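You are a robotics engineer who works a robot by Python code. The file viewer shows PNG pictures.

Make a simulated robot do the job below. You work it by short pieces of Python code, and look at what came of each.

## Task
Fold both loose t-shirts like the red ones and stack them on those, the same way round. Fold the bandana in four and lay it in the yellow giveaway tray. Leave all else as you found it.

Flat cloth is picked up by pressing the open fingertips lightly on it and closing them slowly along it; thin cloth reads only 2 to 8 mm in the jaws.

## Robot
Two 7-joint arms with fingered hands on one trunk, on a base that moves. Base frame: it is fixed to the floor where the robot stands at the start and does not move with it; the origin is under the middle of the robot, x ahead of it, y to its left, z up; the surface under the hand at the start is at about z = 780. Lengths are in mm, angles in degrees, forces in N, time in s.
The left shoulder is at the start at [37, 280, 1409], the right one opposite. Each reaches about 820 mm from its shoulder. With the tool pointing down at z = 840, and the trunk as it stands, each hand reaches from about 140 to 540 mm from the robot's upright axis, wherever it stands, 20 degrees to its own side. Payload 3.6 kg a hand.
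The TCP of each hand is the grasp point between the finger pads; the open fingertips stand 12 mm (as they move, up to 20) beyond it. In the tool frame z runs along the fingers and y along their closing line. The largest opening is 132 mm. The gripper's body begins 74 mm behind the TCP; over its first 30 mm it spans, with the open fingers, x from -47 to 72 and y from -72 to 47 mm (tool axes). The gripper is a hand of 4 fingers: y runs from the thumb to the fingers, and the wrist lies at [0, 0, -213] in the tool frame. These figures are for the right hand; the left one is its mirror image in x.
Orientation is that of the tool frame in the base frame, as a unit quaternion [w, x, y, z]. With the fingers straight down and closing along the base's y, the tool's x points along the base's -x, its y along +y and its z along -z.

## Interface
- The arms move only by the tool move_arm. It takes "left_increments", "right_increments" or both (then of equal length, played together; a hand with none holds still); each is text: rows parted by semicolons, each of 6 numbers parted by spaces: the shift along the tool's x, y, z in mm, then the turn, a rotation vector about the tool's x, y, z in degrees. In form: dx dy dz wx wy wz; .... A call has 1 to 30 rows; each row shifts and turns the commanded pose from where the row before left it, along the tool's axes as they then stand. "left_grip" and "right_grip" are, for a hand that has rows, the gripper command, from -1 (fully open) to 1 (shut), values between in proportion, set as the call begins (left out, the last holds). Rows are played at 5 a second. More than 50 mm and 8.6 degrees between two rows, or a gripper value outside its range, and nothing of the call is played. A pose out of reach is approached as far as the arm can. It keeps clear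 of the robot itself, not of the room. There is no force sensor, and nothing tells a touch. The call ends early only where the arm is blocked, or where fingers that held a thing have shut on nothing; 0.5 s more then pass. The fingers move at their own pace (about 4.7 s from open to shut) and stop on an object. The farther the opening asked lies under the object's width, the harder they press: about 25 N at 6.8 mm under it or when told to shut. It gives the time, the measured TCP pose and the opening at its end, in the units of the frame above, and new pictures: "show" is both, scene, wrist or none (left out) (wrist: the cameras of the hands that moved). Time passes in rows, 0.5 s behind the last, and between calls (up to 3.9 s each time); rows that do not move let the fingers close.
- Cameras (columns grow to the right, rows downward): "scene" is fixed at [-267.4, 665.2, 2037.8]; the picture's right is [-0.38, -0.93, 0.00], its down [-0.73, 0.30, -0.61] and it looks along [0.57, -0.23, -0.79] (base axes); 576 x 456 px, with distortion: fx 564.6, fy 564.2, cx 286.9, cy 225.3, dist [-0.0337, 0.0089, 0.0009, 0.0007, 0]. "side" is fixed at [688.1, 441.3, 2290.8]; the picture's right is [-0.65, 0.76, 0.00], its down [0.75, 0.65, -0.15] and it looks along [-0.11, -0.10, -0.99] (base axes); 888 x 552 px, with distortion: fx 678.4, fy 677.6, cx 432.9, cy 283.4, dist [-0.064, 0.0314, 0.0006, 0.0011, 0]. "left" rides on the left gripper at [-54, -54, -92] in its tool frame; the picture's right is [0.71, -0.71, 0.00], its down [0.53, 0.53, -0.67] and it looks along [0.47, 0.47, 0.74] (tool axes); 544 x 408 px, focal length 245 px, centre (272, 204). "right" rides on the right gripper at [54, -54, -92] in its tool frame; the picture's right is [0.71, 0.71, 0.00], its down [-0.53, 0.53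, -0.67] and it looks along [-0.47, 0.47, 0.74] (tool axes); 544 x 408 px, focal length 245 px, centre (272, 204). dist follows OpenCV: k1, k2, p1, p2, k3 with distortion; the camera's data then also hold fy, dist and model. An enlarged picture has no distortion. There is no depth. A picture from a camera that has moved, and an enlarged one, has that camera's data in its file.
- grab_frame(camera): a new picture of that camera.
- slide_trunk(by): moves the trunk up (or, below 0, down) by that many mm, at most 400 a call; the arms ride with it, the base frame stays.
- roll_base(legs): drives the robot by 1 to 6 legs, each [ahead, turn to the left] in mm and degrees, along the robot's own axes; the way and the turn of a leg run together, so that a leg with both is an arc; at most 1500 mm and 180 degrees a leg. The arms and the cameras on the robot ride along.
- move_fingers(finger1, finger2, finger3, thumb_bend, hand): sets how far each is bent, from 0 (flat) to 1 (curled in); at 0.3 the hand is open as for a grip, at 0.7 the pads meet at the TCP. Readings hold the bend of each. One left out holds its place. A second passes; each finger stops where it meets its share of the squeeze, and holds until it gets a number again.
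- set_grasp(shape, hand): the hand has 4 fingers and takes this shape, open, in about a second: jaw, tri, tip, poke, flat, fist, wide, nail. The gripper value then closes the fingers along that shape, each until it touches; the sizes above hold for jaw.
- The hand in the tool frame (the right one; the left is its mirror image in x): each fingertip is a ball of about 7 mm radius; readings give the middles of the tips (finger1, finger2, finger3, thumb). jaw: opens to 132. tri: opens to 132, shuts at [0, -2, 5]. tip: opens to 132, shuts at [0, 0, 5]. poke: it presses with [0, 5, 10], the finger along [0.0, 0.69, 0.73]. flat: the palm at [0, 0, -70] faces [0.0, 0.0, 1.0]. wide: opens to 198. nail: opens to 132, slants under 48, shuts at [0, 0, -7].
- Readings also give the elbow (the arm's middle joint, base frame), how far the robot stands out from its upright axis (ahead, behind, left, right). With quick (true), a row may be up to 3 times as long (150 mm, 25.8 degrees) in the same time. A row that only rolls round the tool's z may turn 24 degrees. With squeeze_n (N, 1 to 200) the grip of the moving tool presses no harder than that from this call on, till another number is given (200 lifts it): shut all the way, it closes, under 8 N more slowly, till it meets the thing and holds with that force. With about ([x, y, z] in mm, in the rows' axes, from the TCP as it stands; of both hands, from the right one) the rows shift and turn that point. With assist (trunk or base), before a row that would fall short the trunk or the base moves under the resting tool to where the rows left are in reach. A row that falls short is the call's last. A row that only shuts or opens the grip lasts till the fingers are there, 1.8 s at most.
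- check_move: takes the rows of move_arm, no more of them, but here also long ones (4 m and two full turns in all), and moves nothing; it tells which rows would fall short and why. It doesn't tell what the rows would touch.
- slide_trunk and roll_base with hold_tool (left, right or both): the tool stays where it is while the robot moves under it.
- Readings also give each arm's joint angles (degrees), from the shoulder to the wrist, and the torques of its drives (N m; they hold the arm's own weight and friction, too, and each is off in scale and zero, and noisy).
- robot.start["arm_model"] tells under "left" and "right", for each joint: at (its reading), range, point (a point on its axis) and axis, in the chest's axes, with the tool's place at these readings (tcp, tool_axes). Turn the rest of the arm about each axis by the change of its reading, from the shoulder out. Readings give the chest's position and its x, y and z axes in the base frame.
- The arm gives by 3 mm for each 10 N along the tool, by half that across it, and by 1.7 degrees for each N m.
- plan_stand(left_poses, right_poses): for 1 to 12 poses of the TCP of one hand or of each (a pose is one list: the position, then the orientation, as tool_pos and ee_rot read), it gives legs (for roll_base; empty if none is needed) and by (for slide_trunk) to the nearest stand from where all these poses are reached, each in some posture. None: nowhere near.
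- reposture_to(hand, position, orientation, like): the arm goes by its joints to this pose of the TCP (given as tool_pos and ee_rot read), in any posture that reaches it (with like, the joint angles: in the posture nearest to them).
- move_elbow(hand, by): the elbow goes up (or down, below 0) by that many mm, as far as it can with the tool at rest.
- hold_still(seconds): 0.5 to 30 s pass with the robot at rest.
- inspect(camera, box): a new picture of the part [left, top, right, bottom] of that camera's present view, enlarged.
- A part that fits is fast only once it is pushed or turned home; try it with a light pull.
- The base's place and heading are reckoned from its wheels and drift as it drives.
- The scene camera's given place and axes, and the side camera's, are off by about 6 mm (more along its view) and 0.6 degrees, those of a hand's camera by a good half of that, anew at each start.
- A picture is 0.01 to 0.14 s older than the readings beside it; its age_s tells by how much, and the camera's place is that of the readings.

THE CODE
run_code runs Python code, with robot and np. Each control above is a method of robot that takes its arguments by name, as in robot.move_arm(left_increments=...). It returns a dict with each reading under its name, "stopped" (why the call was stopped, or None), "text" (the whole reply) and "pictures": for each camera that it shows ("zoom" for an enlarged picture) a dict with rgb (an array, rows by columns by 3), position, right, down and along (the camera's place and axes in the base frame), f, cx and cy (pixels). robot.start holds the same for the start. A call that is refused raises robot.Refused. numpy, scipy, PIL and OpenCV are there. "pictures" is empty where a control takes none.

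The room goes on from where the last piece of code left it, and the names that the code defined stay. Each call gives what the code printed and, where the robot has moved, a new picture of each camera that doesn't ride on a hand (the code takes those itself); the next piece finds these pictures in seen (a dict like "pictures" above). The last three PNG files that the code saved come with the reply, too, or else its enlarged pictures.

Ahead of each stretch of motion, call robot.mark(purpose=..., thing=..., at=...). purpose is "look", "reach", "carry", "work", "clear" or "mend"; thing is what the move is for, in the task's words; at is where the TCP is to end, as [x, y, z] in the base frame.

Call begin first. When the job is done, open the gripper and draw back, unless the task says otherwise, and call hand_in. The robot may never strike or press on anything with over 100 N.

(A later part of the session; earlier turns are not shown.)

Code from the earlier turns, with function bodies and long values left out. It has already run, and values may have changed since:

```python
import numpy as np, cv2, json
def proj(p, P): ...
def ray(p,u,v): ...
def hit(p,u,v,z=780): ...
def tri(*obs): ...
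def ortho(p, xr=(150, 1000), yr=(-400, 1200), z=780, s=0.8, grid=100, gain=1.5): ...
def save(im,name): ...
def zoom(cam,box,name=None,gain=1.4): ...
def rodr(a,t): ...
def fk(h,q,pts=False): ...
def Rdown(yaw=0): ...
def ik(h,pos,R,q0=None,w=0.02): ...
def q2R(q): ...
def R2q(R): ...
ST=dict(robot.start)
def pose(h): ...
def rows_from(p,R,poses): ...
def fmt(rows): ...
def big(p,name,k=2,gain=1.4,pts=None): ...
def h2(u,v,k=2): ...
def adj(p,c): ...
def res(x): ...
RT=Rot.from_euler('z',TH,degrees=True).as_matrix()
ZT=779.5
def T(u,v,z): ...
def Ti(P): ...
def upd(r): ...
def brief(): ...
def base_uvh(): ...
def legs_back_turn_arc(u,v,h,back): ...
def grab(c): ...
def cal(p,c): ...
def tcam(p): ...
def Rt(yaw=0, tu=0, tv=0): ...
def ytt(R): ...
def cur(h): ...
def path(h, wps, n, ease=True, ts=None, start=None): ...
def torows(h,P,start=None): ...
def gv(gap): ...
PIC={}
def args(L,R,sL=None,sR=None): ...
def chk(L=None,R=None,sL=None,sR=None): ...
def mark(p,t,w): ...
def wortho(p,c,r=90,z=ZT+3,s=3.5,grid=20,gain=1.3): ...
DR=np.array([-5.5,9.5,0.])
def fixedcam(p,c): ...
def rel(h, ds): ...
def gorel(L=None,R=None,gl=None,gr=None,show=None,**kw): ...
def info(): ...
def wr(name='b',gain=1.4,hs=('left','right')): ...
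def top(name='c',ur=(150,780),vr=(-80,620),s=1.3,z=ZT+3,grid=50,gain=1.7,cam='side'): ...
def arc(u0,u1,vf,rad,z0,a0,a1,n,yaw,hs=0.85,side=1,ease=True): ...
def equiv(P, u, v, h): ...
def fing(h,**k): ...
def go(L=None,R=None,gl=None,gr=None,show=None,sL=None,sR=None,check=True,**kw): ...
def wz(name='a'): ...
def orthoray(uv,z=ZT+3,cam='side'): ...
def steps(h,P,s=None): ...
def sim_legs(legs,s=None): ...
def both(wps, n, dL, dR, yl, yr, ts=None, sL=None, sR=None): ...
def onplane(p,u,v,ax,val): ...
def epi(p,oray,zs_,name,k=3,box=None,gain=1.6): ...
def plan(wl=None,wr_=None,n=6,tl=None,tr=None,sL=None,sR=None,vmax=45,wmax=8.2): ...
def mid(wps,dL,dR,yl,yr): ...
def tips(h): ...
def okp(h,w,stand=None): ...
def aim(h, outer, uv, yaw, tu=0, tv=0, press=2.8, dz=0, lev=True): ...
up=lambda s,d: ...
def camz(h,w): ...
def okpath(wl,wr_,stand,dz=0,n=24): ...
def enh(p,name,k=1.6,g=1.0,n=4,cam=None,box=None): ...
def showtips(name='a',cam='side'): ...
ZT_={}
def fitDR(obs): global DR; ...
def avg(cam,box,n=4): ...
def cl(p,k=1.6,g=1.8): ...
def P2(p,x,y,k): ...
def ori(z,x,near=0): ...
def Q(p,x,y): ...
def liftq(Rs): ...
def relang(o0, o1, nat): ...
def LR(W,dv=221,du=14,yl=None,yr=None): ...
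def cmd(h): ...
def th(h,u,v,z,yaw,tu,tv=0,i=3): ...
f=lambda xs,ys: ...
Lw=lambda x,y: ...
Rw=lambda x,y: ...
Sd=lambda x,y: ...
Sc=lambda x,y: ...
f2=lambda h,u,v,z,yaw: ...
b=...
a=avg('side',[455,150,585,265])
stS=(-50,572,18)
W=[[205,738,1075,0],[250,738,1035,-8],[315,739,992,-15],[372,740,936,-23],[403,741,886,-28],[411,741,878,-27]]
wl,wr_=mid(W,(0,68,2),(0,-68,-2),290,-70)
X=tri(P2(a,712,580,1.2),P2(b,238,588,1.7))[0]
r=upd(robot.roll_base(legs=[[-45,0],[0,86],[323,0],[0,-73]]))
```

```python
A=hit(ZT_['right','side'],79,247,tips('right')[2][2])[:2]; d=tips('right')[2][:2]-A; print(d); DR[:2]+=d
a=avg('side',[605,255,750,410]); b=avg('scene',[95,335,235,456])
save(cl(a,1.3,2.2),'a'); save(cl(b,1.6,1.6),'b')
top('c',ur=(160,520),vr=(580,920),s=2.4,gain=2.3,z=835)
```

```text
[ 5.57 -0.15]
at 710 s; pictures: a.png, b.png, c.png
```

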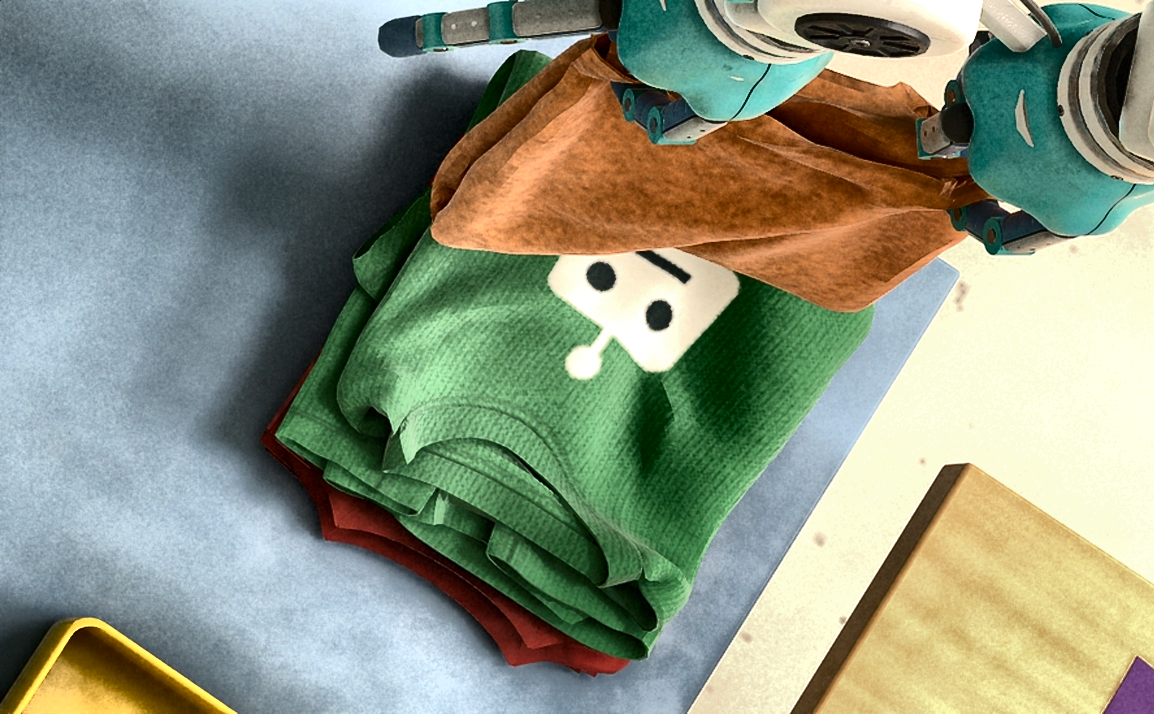

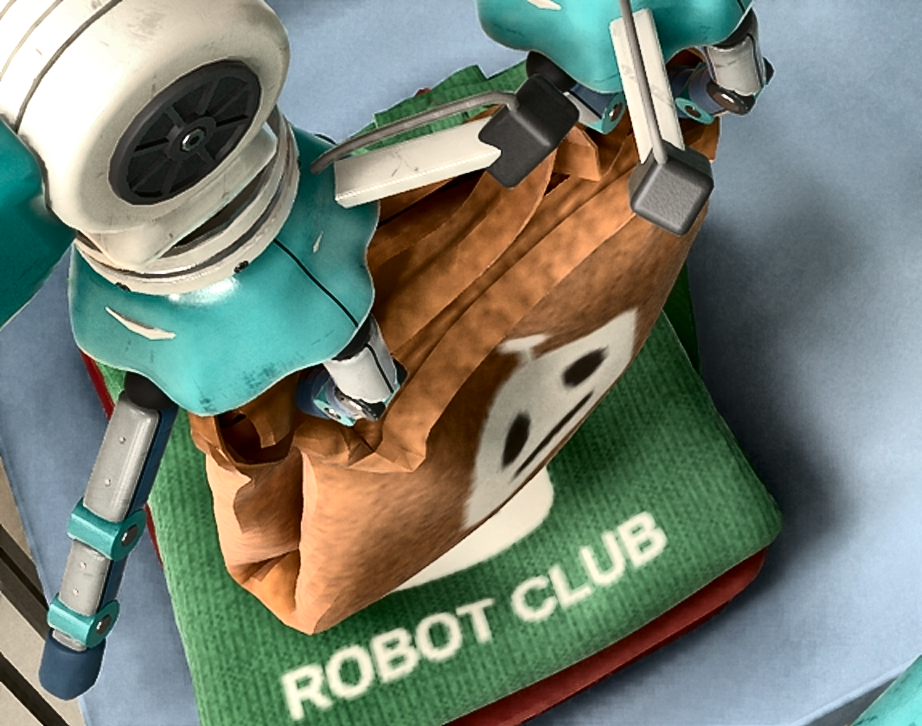

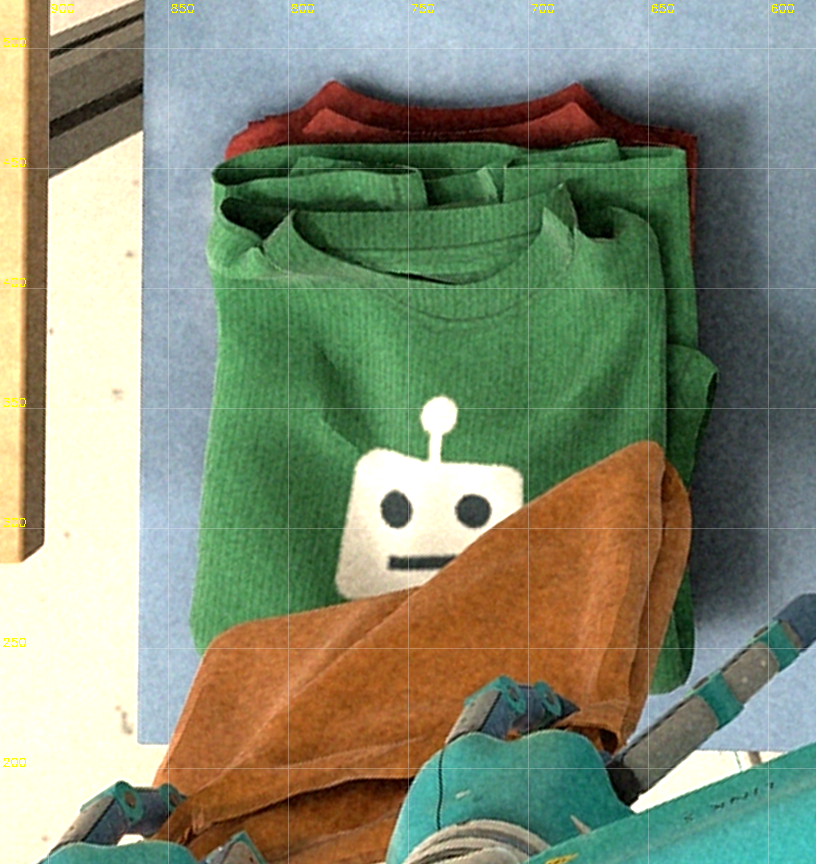

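```python
def LRs(W): return mid(W,(-7,67,2),(7,-67,-2),292,-68)
W=[[212,743,1062,-16],[250,743,1020,-20],[310,743,983,-23],[365,743,930,-26],[394,743,888,-28],[399,743,878,-28]]
wl,wr_=LRs(W)
print(okpath(wl,wr_,tuple(base_uvh()),0,n=30))
L,R=plan(wl[:1],wr_[:1],n=7); ok=chk(L,R)
if ok:
    mark('carry','orange t-shirt',[399,743,878])
    r=go(L,R); sL,sR=wl[0],wr_[0]
    a=avg('side',[635,235,780,390]); b=avg('scene',[85,345,225,456])
    save(cl(a,1.3,2.2),'a'); save(cl(b,1.6,1.6),'b')
    print(Ti(ST['left_elbow']).round(0),tips('left').round(0))
```

```text
ok
[ 136. 1067. 1230.] [[ 209.  826. 1103.]
 [ 217.  816. 1054.]
 [ 173.  901. 1085.]
 [ 198.  808. 1062.]]
at 712 s; pictures: scene, side, a.png, b.png
```

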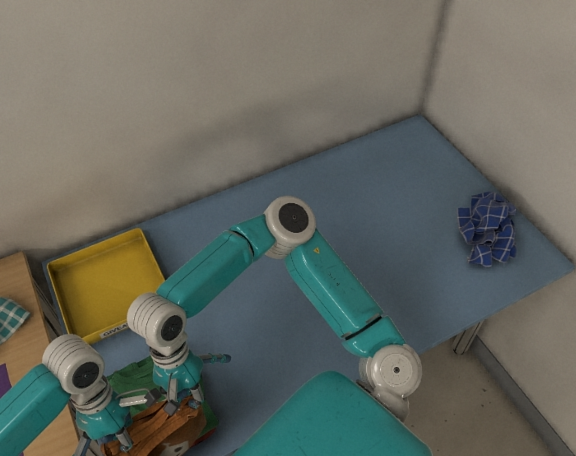

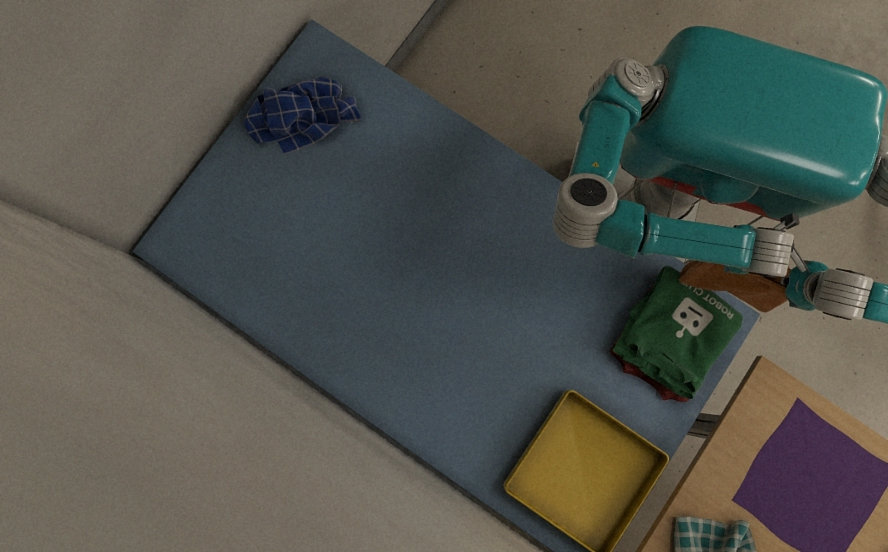

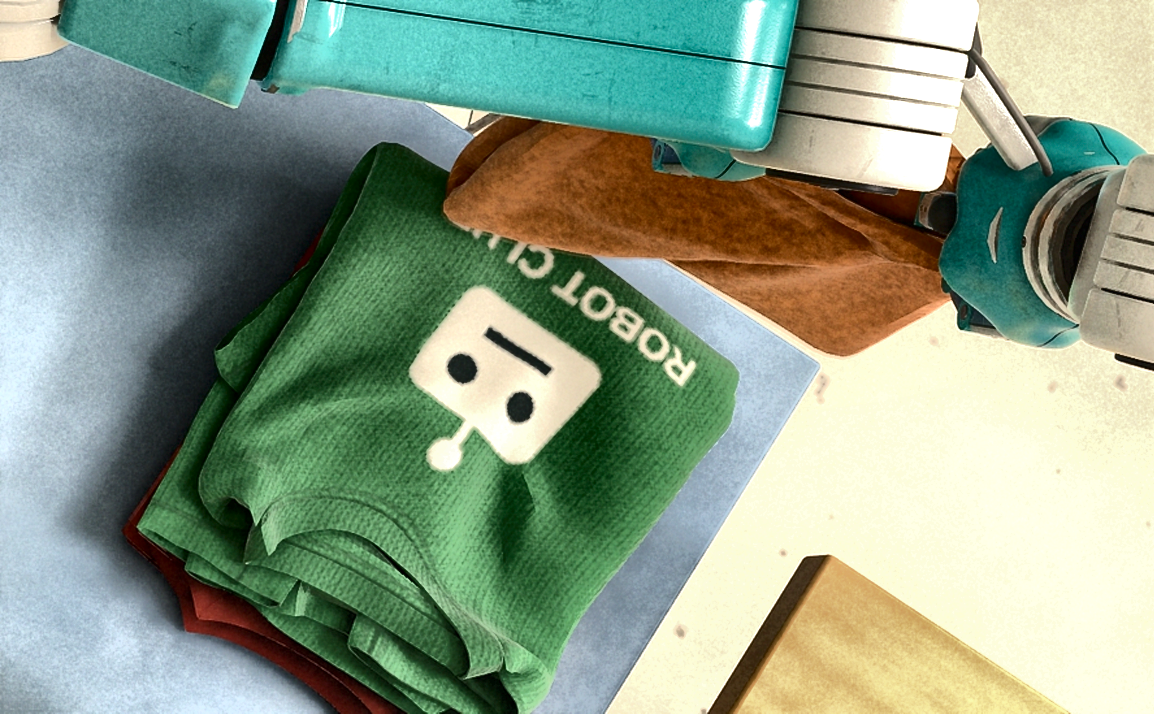

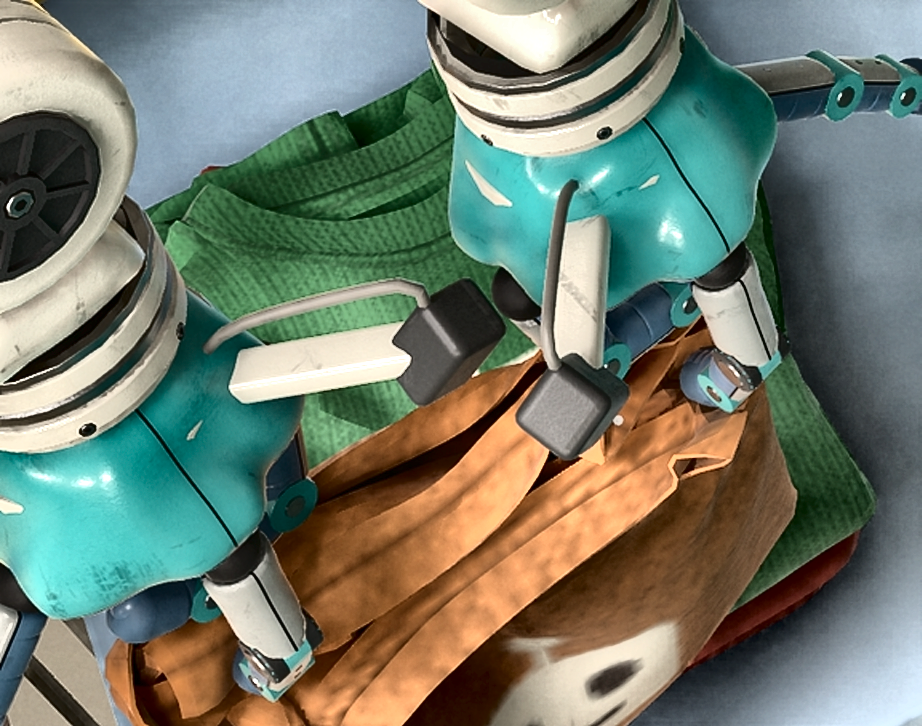

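```python
for z in(870,890,910): print(z,hit(*P2(a,447,212,1.3),z).round(0),hit(*P2(a,840,354,1.3),z).round(0),hit(*P2(a,650,258,1.3),z).round(0))
print(tri(P2(a,447,205,1.3),P2(b,795,510,1.6)), [onplane(*P2(b,795,510,1.6),1,v).round(0) for v in(640,650,660)])
print('green corner',tri(P2(a,385,146,1.3),P2(b,872,505,1.6)),'neckL',tri(P2(a,470,676,1.3),P2(b,207,185,1.6)))
for c in('left','right'): PIC[c]=grab(c)
wr('b',1.4)
```

```text
870 [258. 671. 870.] [213. 856. 870.] [224. 760. 870.]
890 [265. 666. 890.] [221. 849. 890.] [231. 754. 890.]
910 [272. 662. 910.] [228. 842. 910.] [238. 749. 910.]
(array([244.27, 667.64, 842.95]), [7.526666805329294, 7.526666805329713]) [array([579., 640., -78.]), array([415., 650., 369.]), array([251., 660., 817.])]
green corner (array([234.95, 637.5 , 832.46]), [0.26233673159332405, 0.26233673159311466]) neckL (array([433.7 , 794.35, 857.64]), [0.7161179351024983, 0.7161179351025989])
at 712 s; pictures: b.png
```

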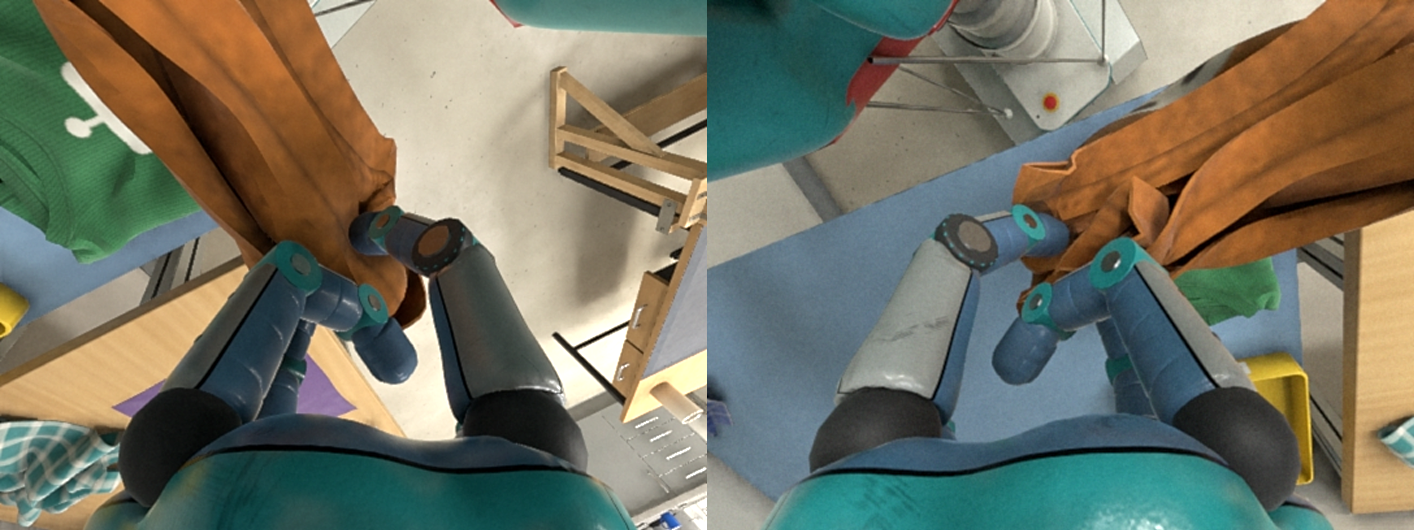

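```python
W=[[192,726,1032,-18],[215,727,1005,-20],[275,732,985,-23],[345,738,947,-26],[391,742,905,-28],[402,743,888,-28]]
wl,wr_=LRs(W)
L,R=plan(wl,wr_,n=16,sL=sL,sR=sR); ok=chk(L,R,sL,sR)
if ok:
    mark('carry','orange t-shirt',[402,743,888])
    r=go(L,R,sL=sL,sR=sR,show='wrist'); sL,sR=wl[-1],wr_[-1]
    b=avg('scene',[75,320,235,456]); save(cl(b,1.6,1.6),'b')
    top('a',ur=(160,520),vr=(580,920),s=2.4,gain=2.3,z=855); wr('c',1.4)
    print(cur('left').round(0),cur('right').round(0))
```

```text
[395. 811. 890. 292. -28.  -0.] [409. 676. 886. -68. -28.  -0.]
at 719 s; pictures: scene, side, b.png, a.png, c.png
```

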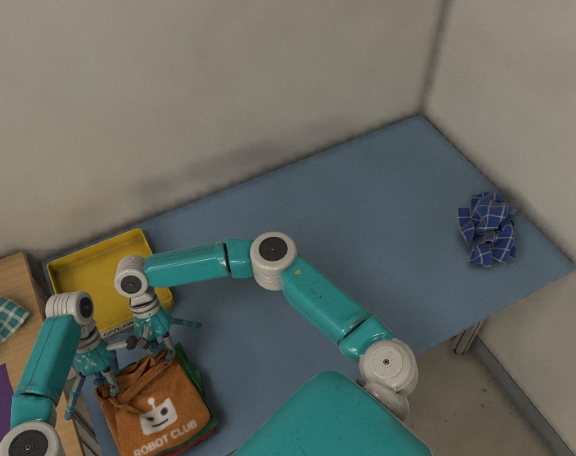

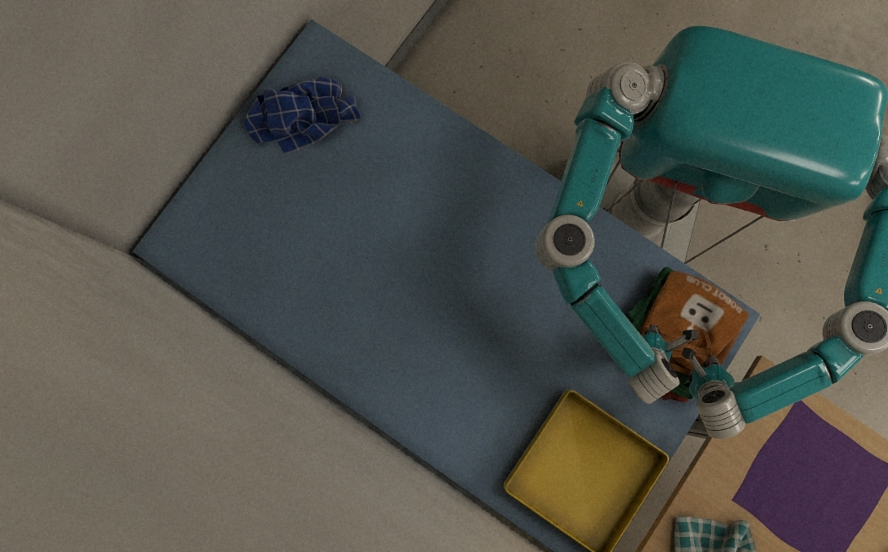

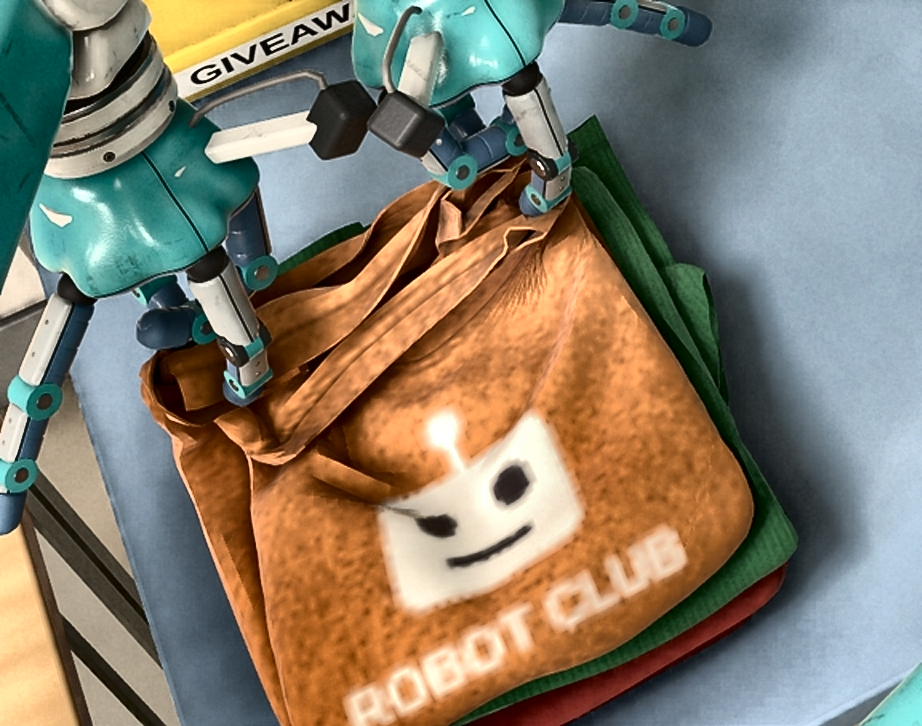

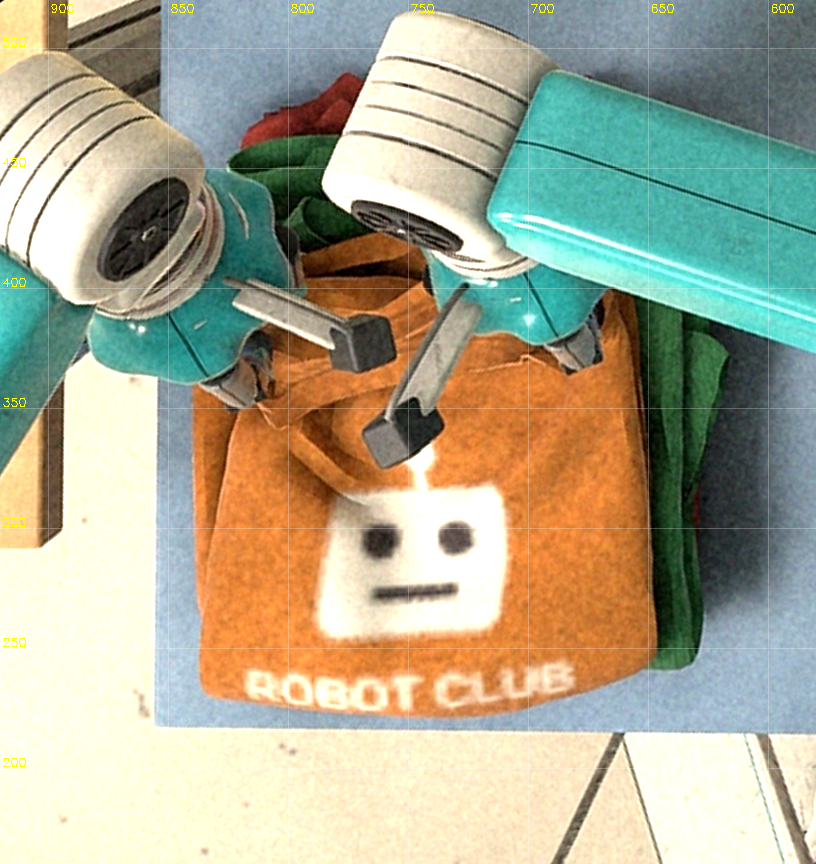

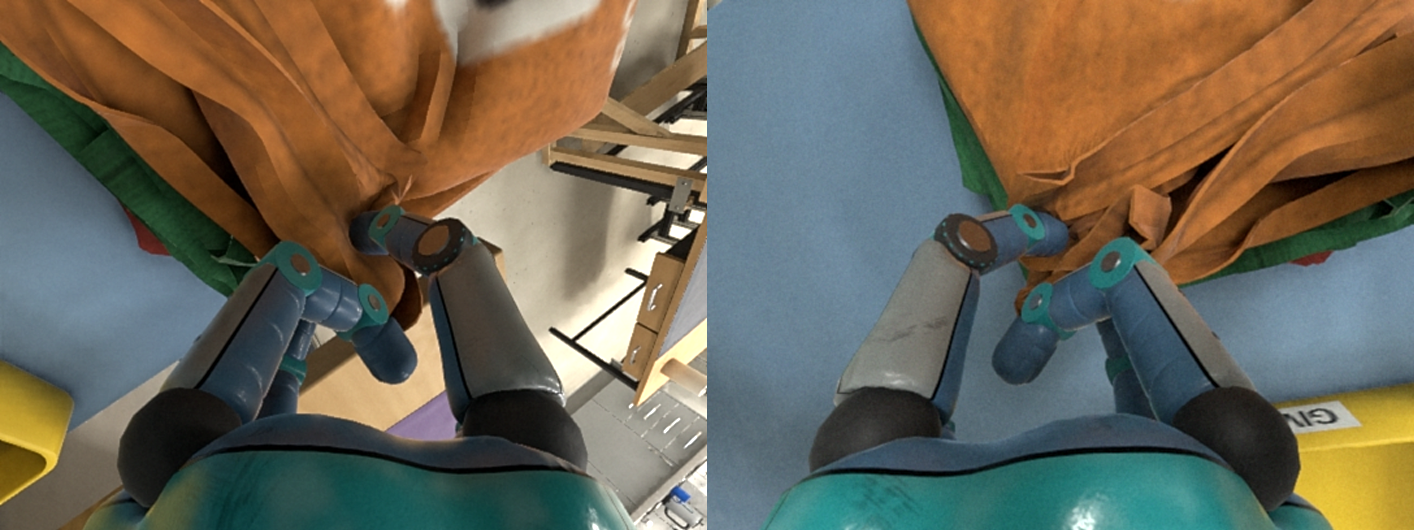

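```python
wl,wr_=LRs([[410,740,882,-27]])
L,R=plan(wl,wr_,n=2,sL=sL,sR=sR)
mark('clear','orange t-shirt',[490,740,880])
go(L,R,sL=sL,sR=sR); sL,sR=wl[-1],wr_[-1]
fing('left',finger2=0.55,thumb_bend=0.66); fing('right',finger2=0.55,thumb_bend=0.66)
print(tips('left').round(0),tips('right').round(0))
b=avg('scene',[75,320,235,456]); save(cl(b,1.6,1.6),'b')
for c in('left','right'): PIC[c]=grab(c)
wr('c',1.4)
```

```text
left [1.0, 0.55, 0.01, 0.69] [[17.6, -0.7, -38.9], [-0.2, 32.0, 5.4], [97.5, 0.2, -11.7], [-0.1, -8.6, 2.5]]
right [1.0, 0.56, 0.01, 0.69] [[-17.0, 0.0, -37.5], [0.2, 31.6, 4.7], [-98.3, -0.5, -10.5], [0.2, -9.0, 1.8]]
[[414. 823. 922.]
 [427. 819. 867.]
 [376. 898. 911.]
 [395. 804. 886.]] [[439. 657. 911.]
 [440. 685. 863.]
 [454. 582. 874.]
 [408. 670. 883.]]
at 726 s; pictures: scene, side, b.png, c.png
```

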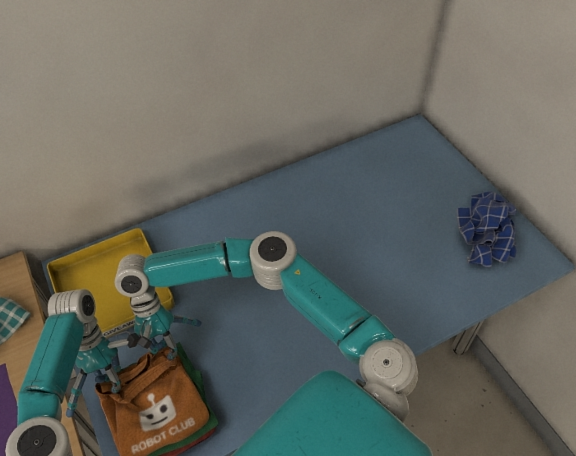

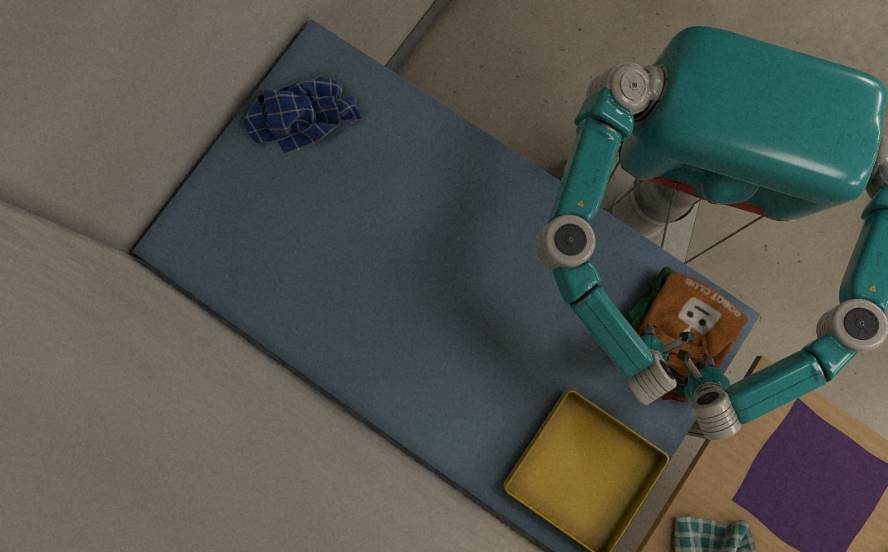

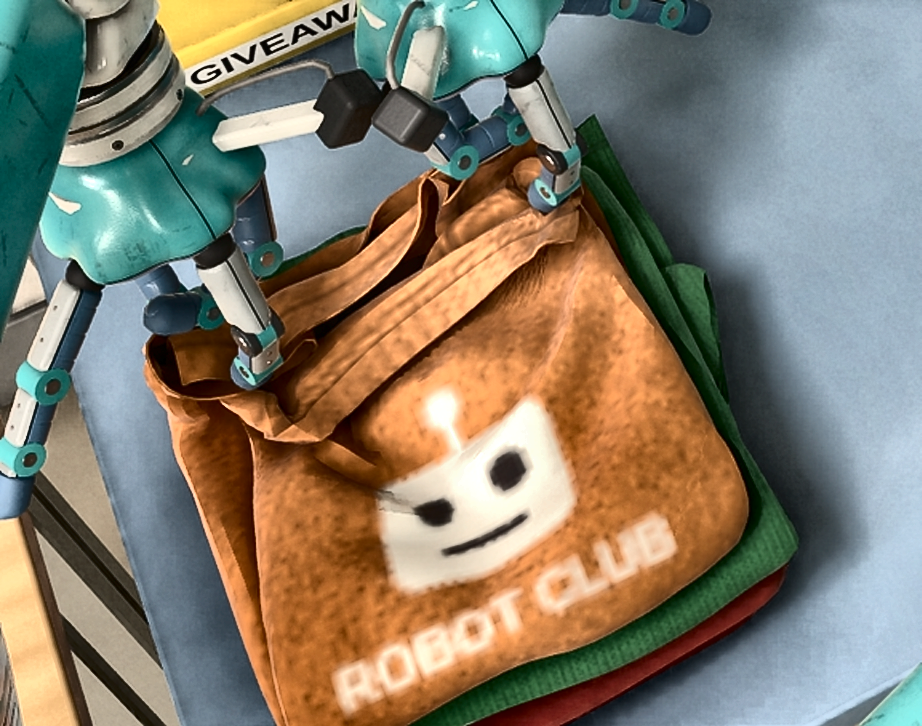

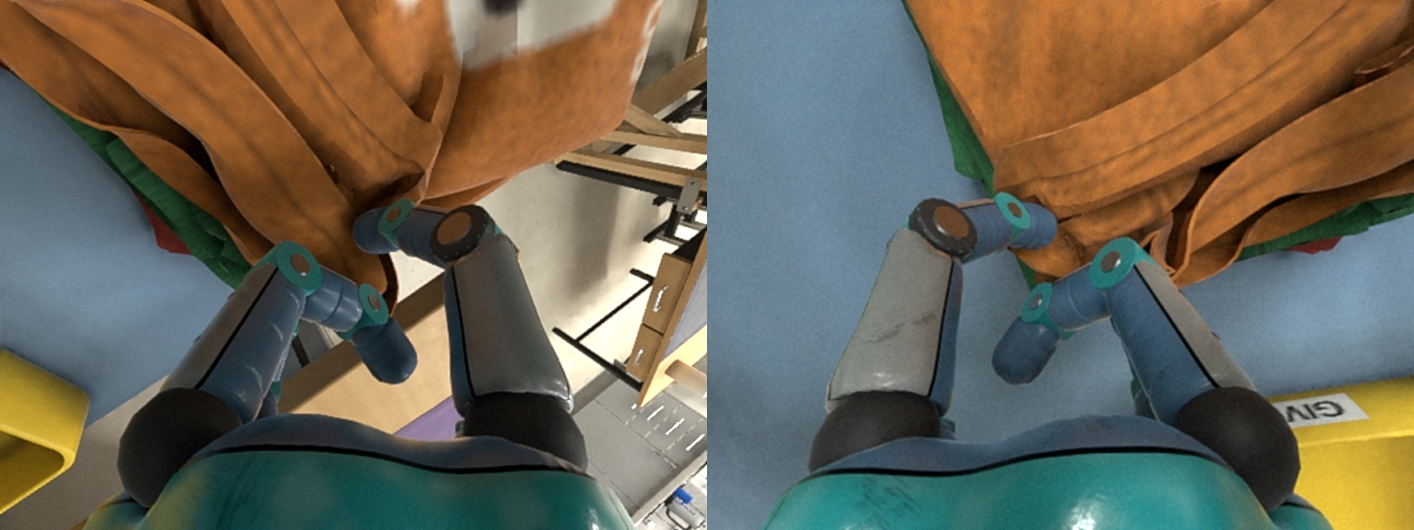

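```python
pl=tcam(PIC['left']); pr_=tcam(PIC['right']); a=avg('side',[635,275,745,385]); save(cl(a,1.3,2.2),'a')
Lw=lambda x,y:P2(pl,x,y,1.3); Rw=lambda x,y:P2(pr_,x-707,y,1.3); Sc=lambda x,y:P2(b,x,y,1.6); Sd=lambda x,y:P2(a,x,y,1.3)
for nm,o in (('neck L',[Lw(441,130),Sc(322,440)]),('neck R',[Rw(997,155),Sc(577,238)]),('shoulder L',[Lw(420,178),Sc(262,400)]),('hem L',[Lw(397,300),Sc(148,345)]),('print corner',[Lw(462,68),Sc(380,497)]),('hem R fold',[Rw(1172,280),Sc(432,175)])):
    X,e=tri(*o); print(nm,X.round(0),np.round(e,1))
```

```text
neck L [348. 790. 875.] [0.2 0.2]
neck R [375. 668. 885.] [1.3 1.3]
shoulder L [368. 801. 884.] [4.1 4.1]
hem L [402. 833. 898.] [5.5 5.5]
print corner [322. 779. 860.] [0.9 0.9]
hem R fold [452. 712. 844.] [0.9 0.9]
at 726 s; pictures: a.png
```

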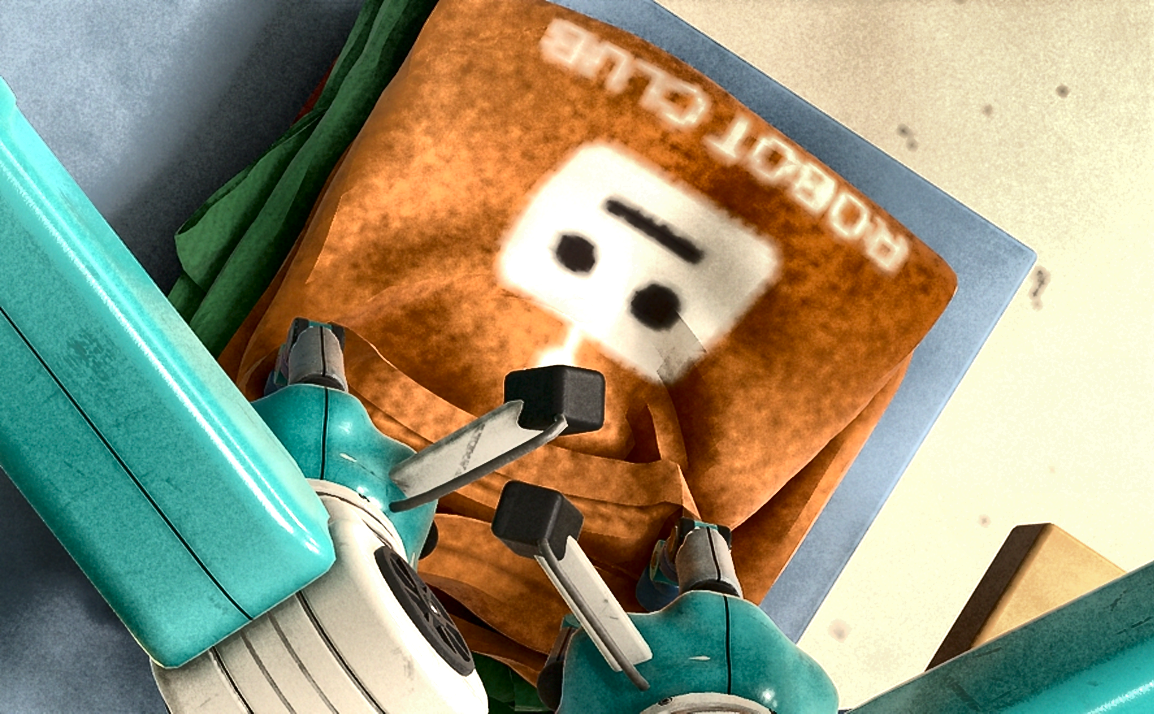

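```python
mark('work','orange t-shirt',[490,740,915])
fing('left',finger2=0.38); fing('right',finger2=0.38)
PL=[(388,803,916,-12),(340,797,908,12),(326,795,874,24),(352,797,876,24),(380,800,886,24),(410,802,884,24),(440,803,875,24),(470,804,871,24),(470,795,925,20)]
PR=[(400,670,913,-12),(362,673,907,12),(350,674,875,24),(376,675,878,24),(402,676,886,24),(430,677,880,24),(455,678,870,24),(481,678,866,24),(480,665,920,20)]
wl=[th('left',u,v,z,292,tu,0) for u,v,z,tu in PL]; wr_=[th('right',u,v,z,-68,tu,min(13,4+5*i)) for i,(u,v,z,tu) in enumerate(PR)]
ts=[.17,.37,.52,.6,.67,.74,.81,.88,1]
L,R=plan(wl,wr_,n=24,tl=ts,tr=ts,sL=sL,sR=sR); ok=chk(L,R,sL,sR); print(len(L),ok,steps('left',L,sL),steps('right',R,sR))
def tipsat(h,w): return np.array([w[:3]+(RT.T@Rt(*w[3:]))@np.array(t) for t in ST[h+'_fingertips']])
print(np.array([tipsat('left',w)[2] for w in L]).round(0)[::3].tolist()); print(np.array([tipsat('right',w)[2] for w in R]).round(0)[::3].tolist())
print(min(camz('right',w) for w in R),min(camz('left',w) for w in L))
```

```text
left [1.0, 0.38, 0.01, 0.66] [[17.6, -0.7, -38.9], [0.4, 58.7, 4.6], [97.5, 0.2, -11.7], [-0.6, -12.3, 5.2]]
right [1.0, 0.38, 0.01, 0.66] [[-17.0, 0.0, -37.5], [-0.3, 59.2, 4.3], [-98.3, -0.5, -10.5], [-0.2, -12.9, 4.5]]
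24 True (np.float64(23.2), np.float64(6.3)) (np.float64(21.8), np.float64(6.5))
[[375.0, 898.0, 916.0], [371.0, 898.0, 935.0], [353.0, 897.0, 932.0], [309.0, 892.0, 915.0], [304.0, 891.0, 879.0], [369.0, 897.0, 890.0], [432.0, 899.0, 877.0], [441.0, 896.0, 899.0]]
[[454.0, 582.0, 880.0], [452.0, 583.0, 905.0], [439.0, 584.0, 914.0], [404.0, 585.0, 917.0], [400.0, 585.0, 890.0], [461.0, 587.0, 897.0], [515.0, 588.0, 881.0], [523.0, 583.0, 901.0]]
936.0 952.0
at 729 s; pictures: scene, side
```

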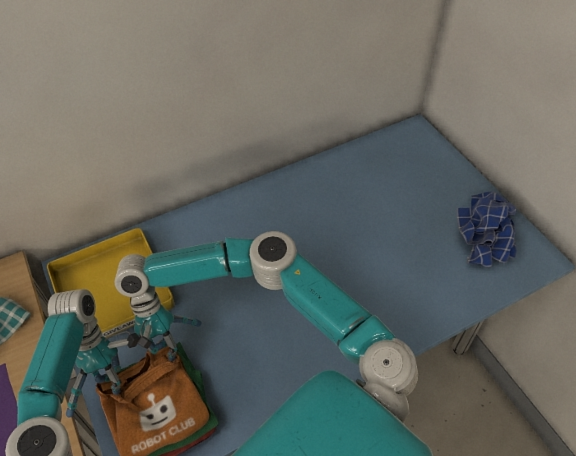

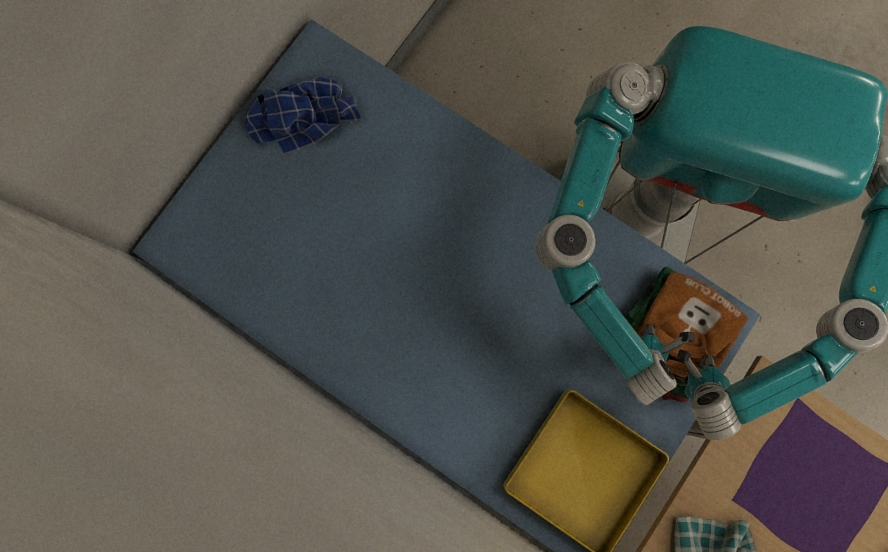

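```python
wl=[th('left',u,v,z,292,tu,min(4,2*i)) for i,(u,v,z,tu) in enumerate(PL)]; wr_=[th('right',u,v,z,-68,tu,min(17,5+6*i)) for i,(u,v,z,tu) in enumerate(PR)]
L,R=plan(wl,wr_,n=24,tl=ts,tr=ts,sL=sL,sR=sR); ok=chk(L,R,sL,sR); print(len(L),ok,min(tipsat('left',w)[2][2] for w in L),min(tipsat('right',w)[2][2] for w in R))
if ok:
    r=go(L,R,sL=sL,sR=sR,show='wrist'); sL,sR=wl[-1],wr_[-1]
    b=avg('scene',[75,320,235,456]); save(cl(b,1.6,1.6),'b')
    top('a',ur=(160,520),vr=(580,920),s=2.4,gain=2.3,z=860); wr('c',1.4)
```

```text
24 True 882.8209409145076 874.1995898316685
at 739 s; pictures: scene, side, b.png, a.png, c.png
```

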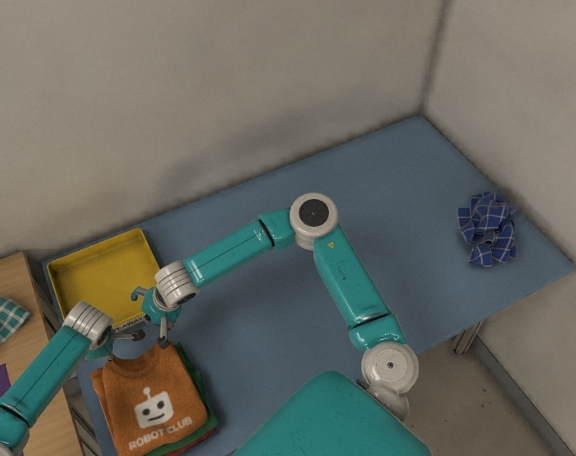

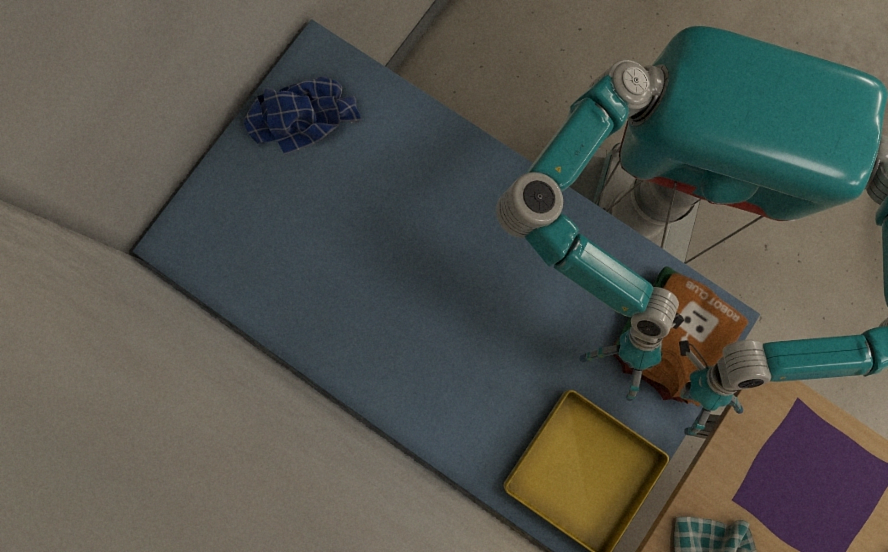

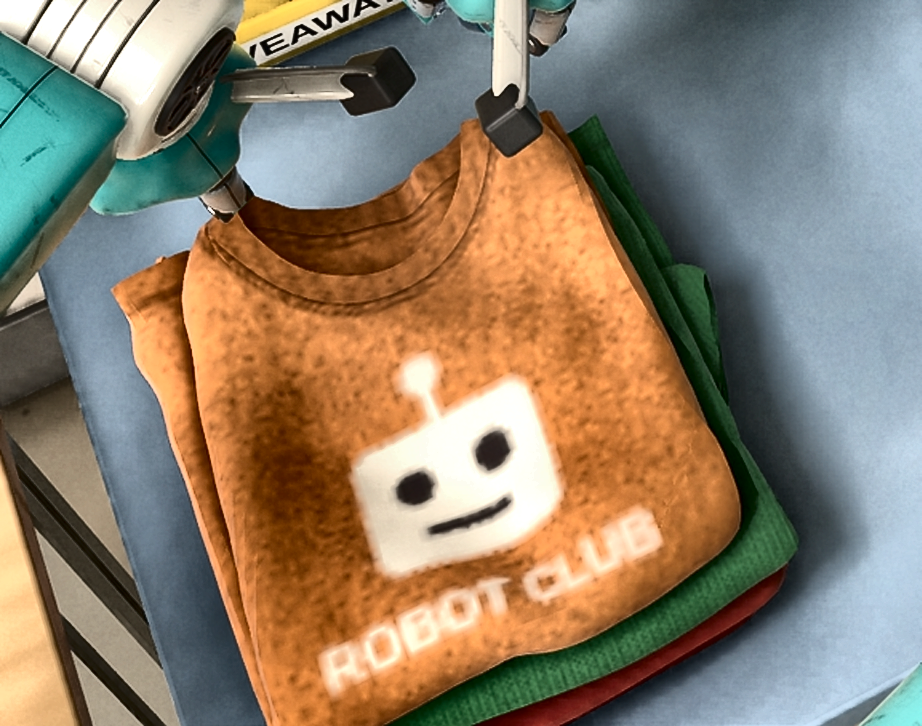

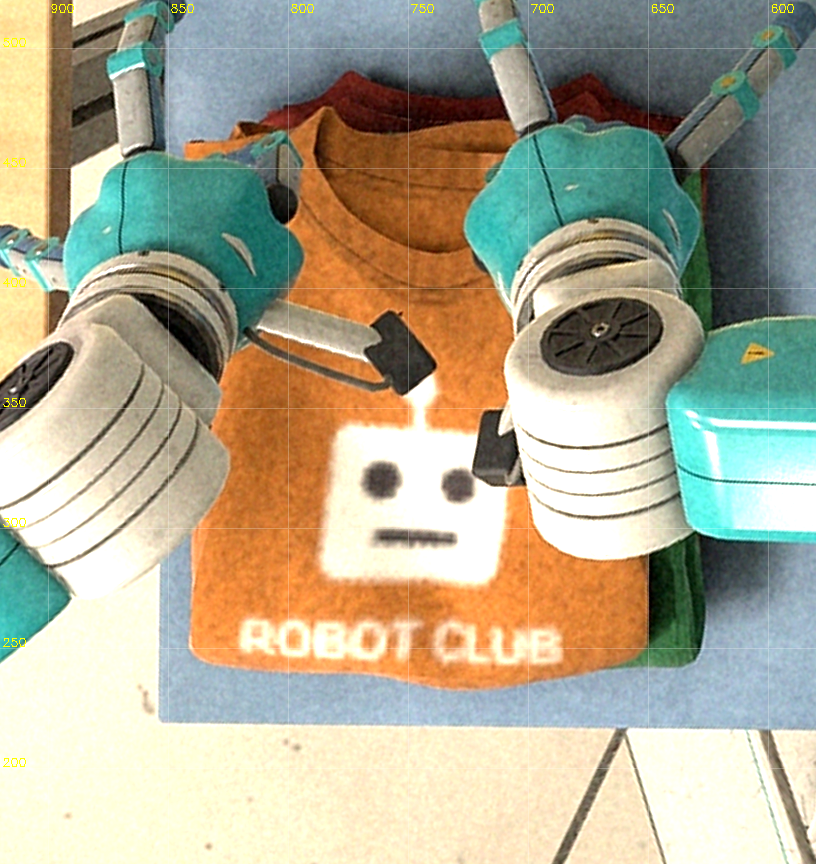

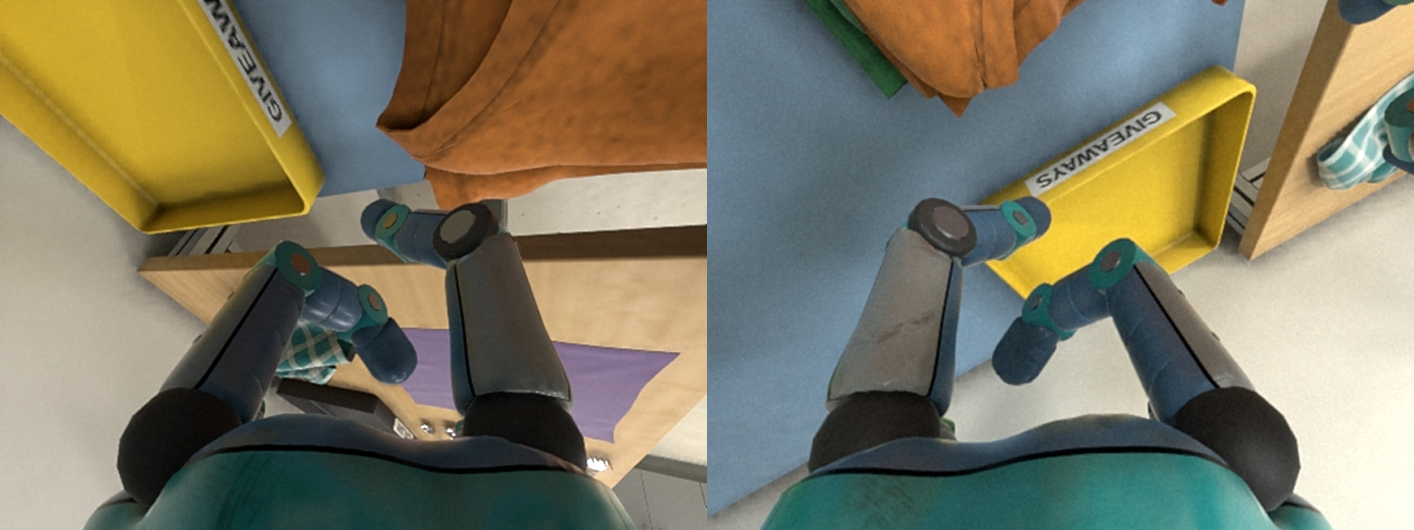

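```python
a=avg('side',[238,68,368,160],n=6); save(cl(a,1.5,2.4),'a')
b=avg('scene',[445,183,530,275],n=6); save(cl(b,2.2,2.0),'b')
top('c',ur=(250,550),vr=(-380,-80),s=3,gain=2.8,z=ZT+15,grid=20)
print(a['rgb'].shape,b['rgb'].shape)
```

```text
(549, 888, 3) (454, 576, 3)
at 739 s; pictures: a.png, b.png, c.png
```

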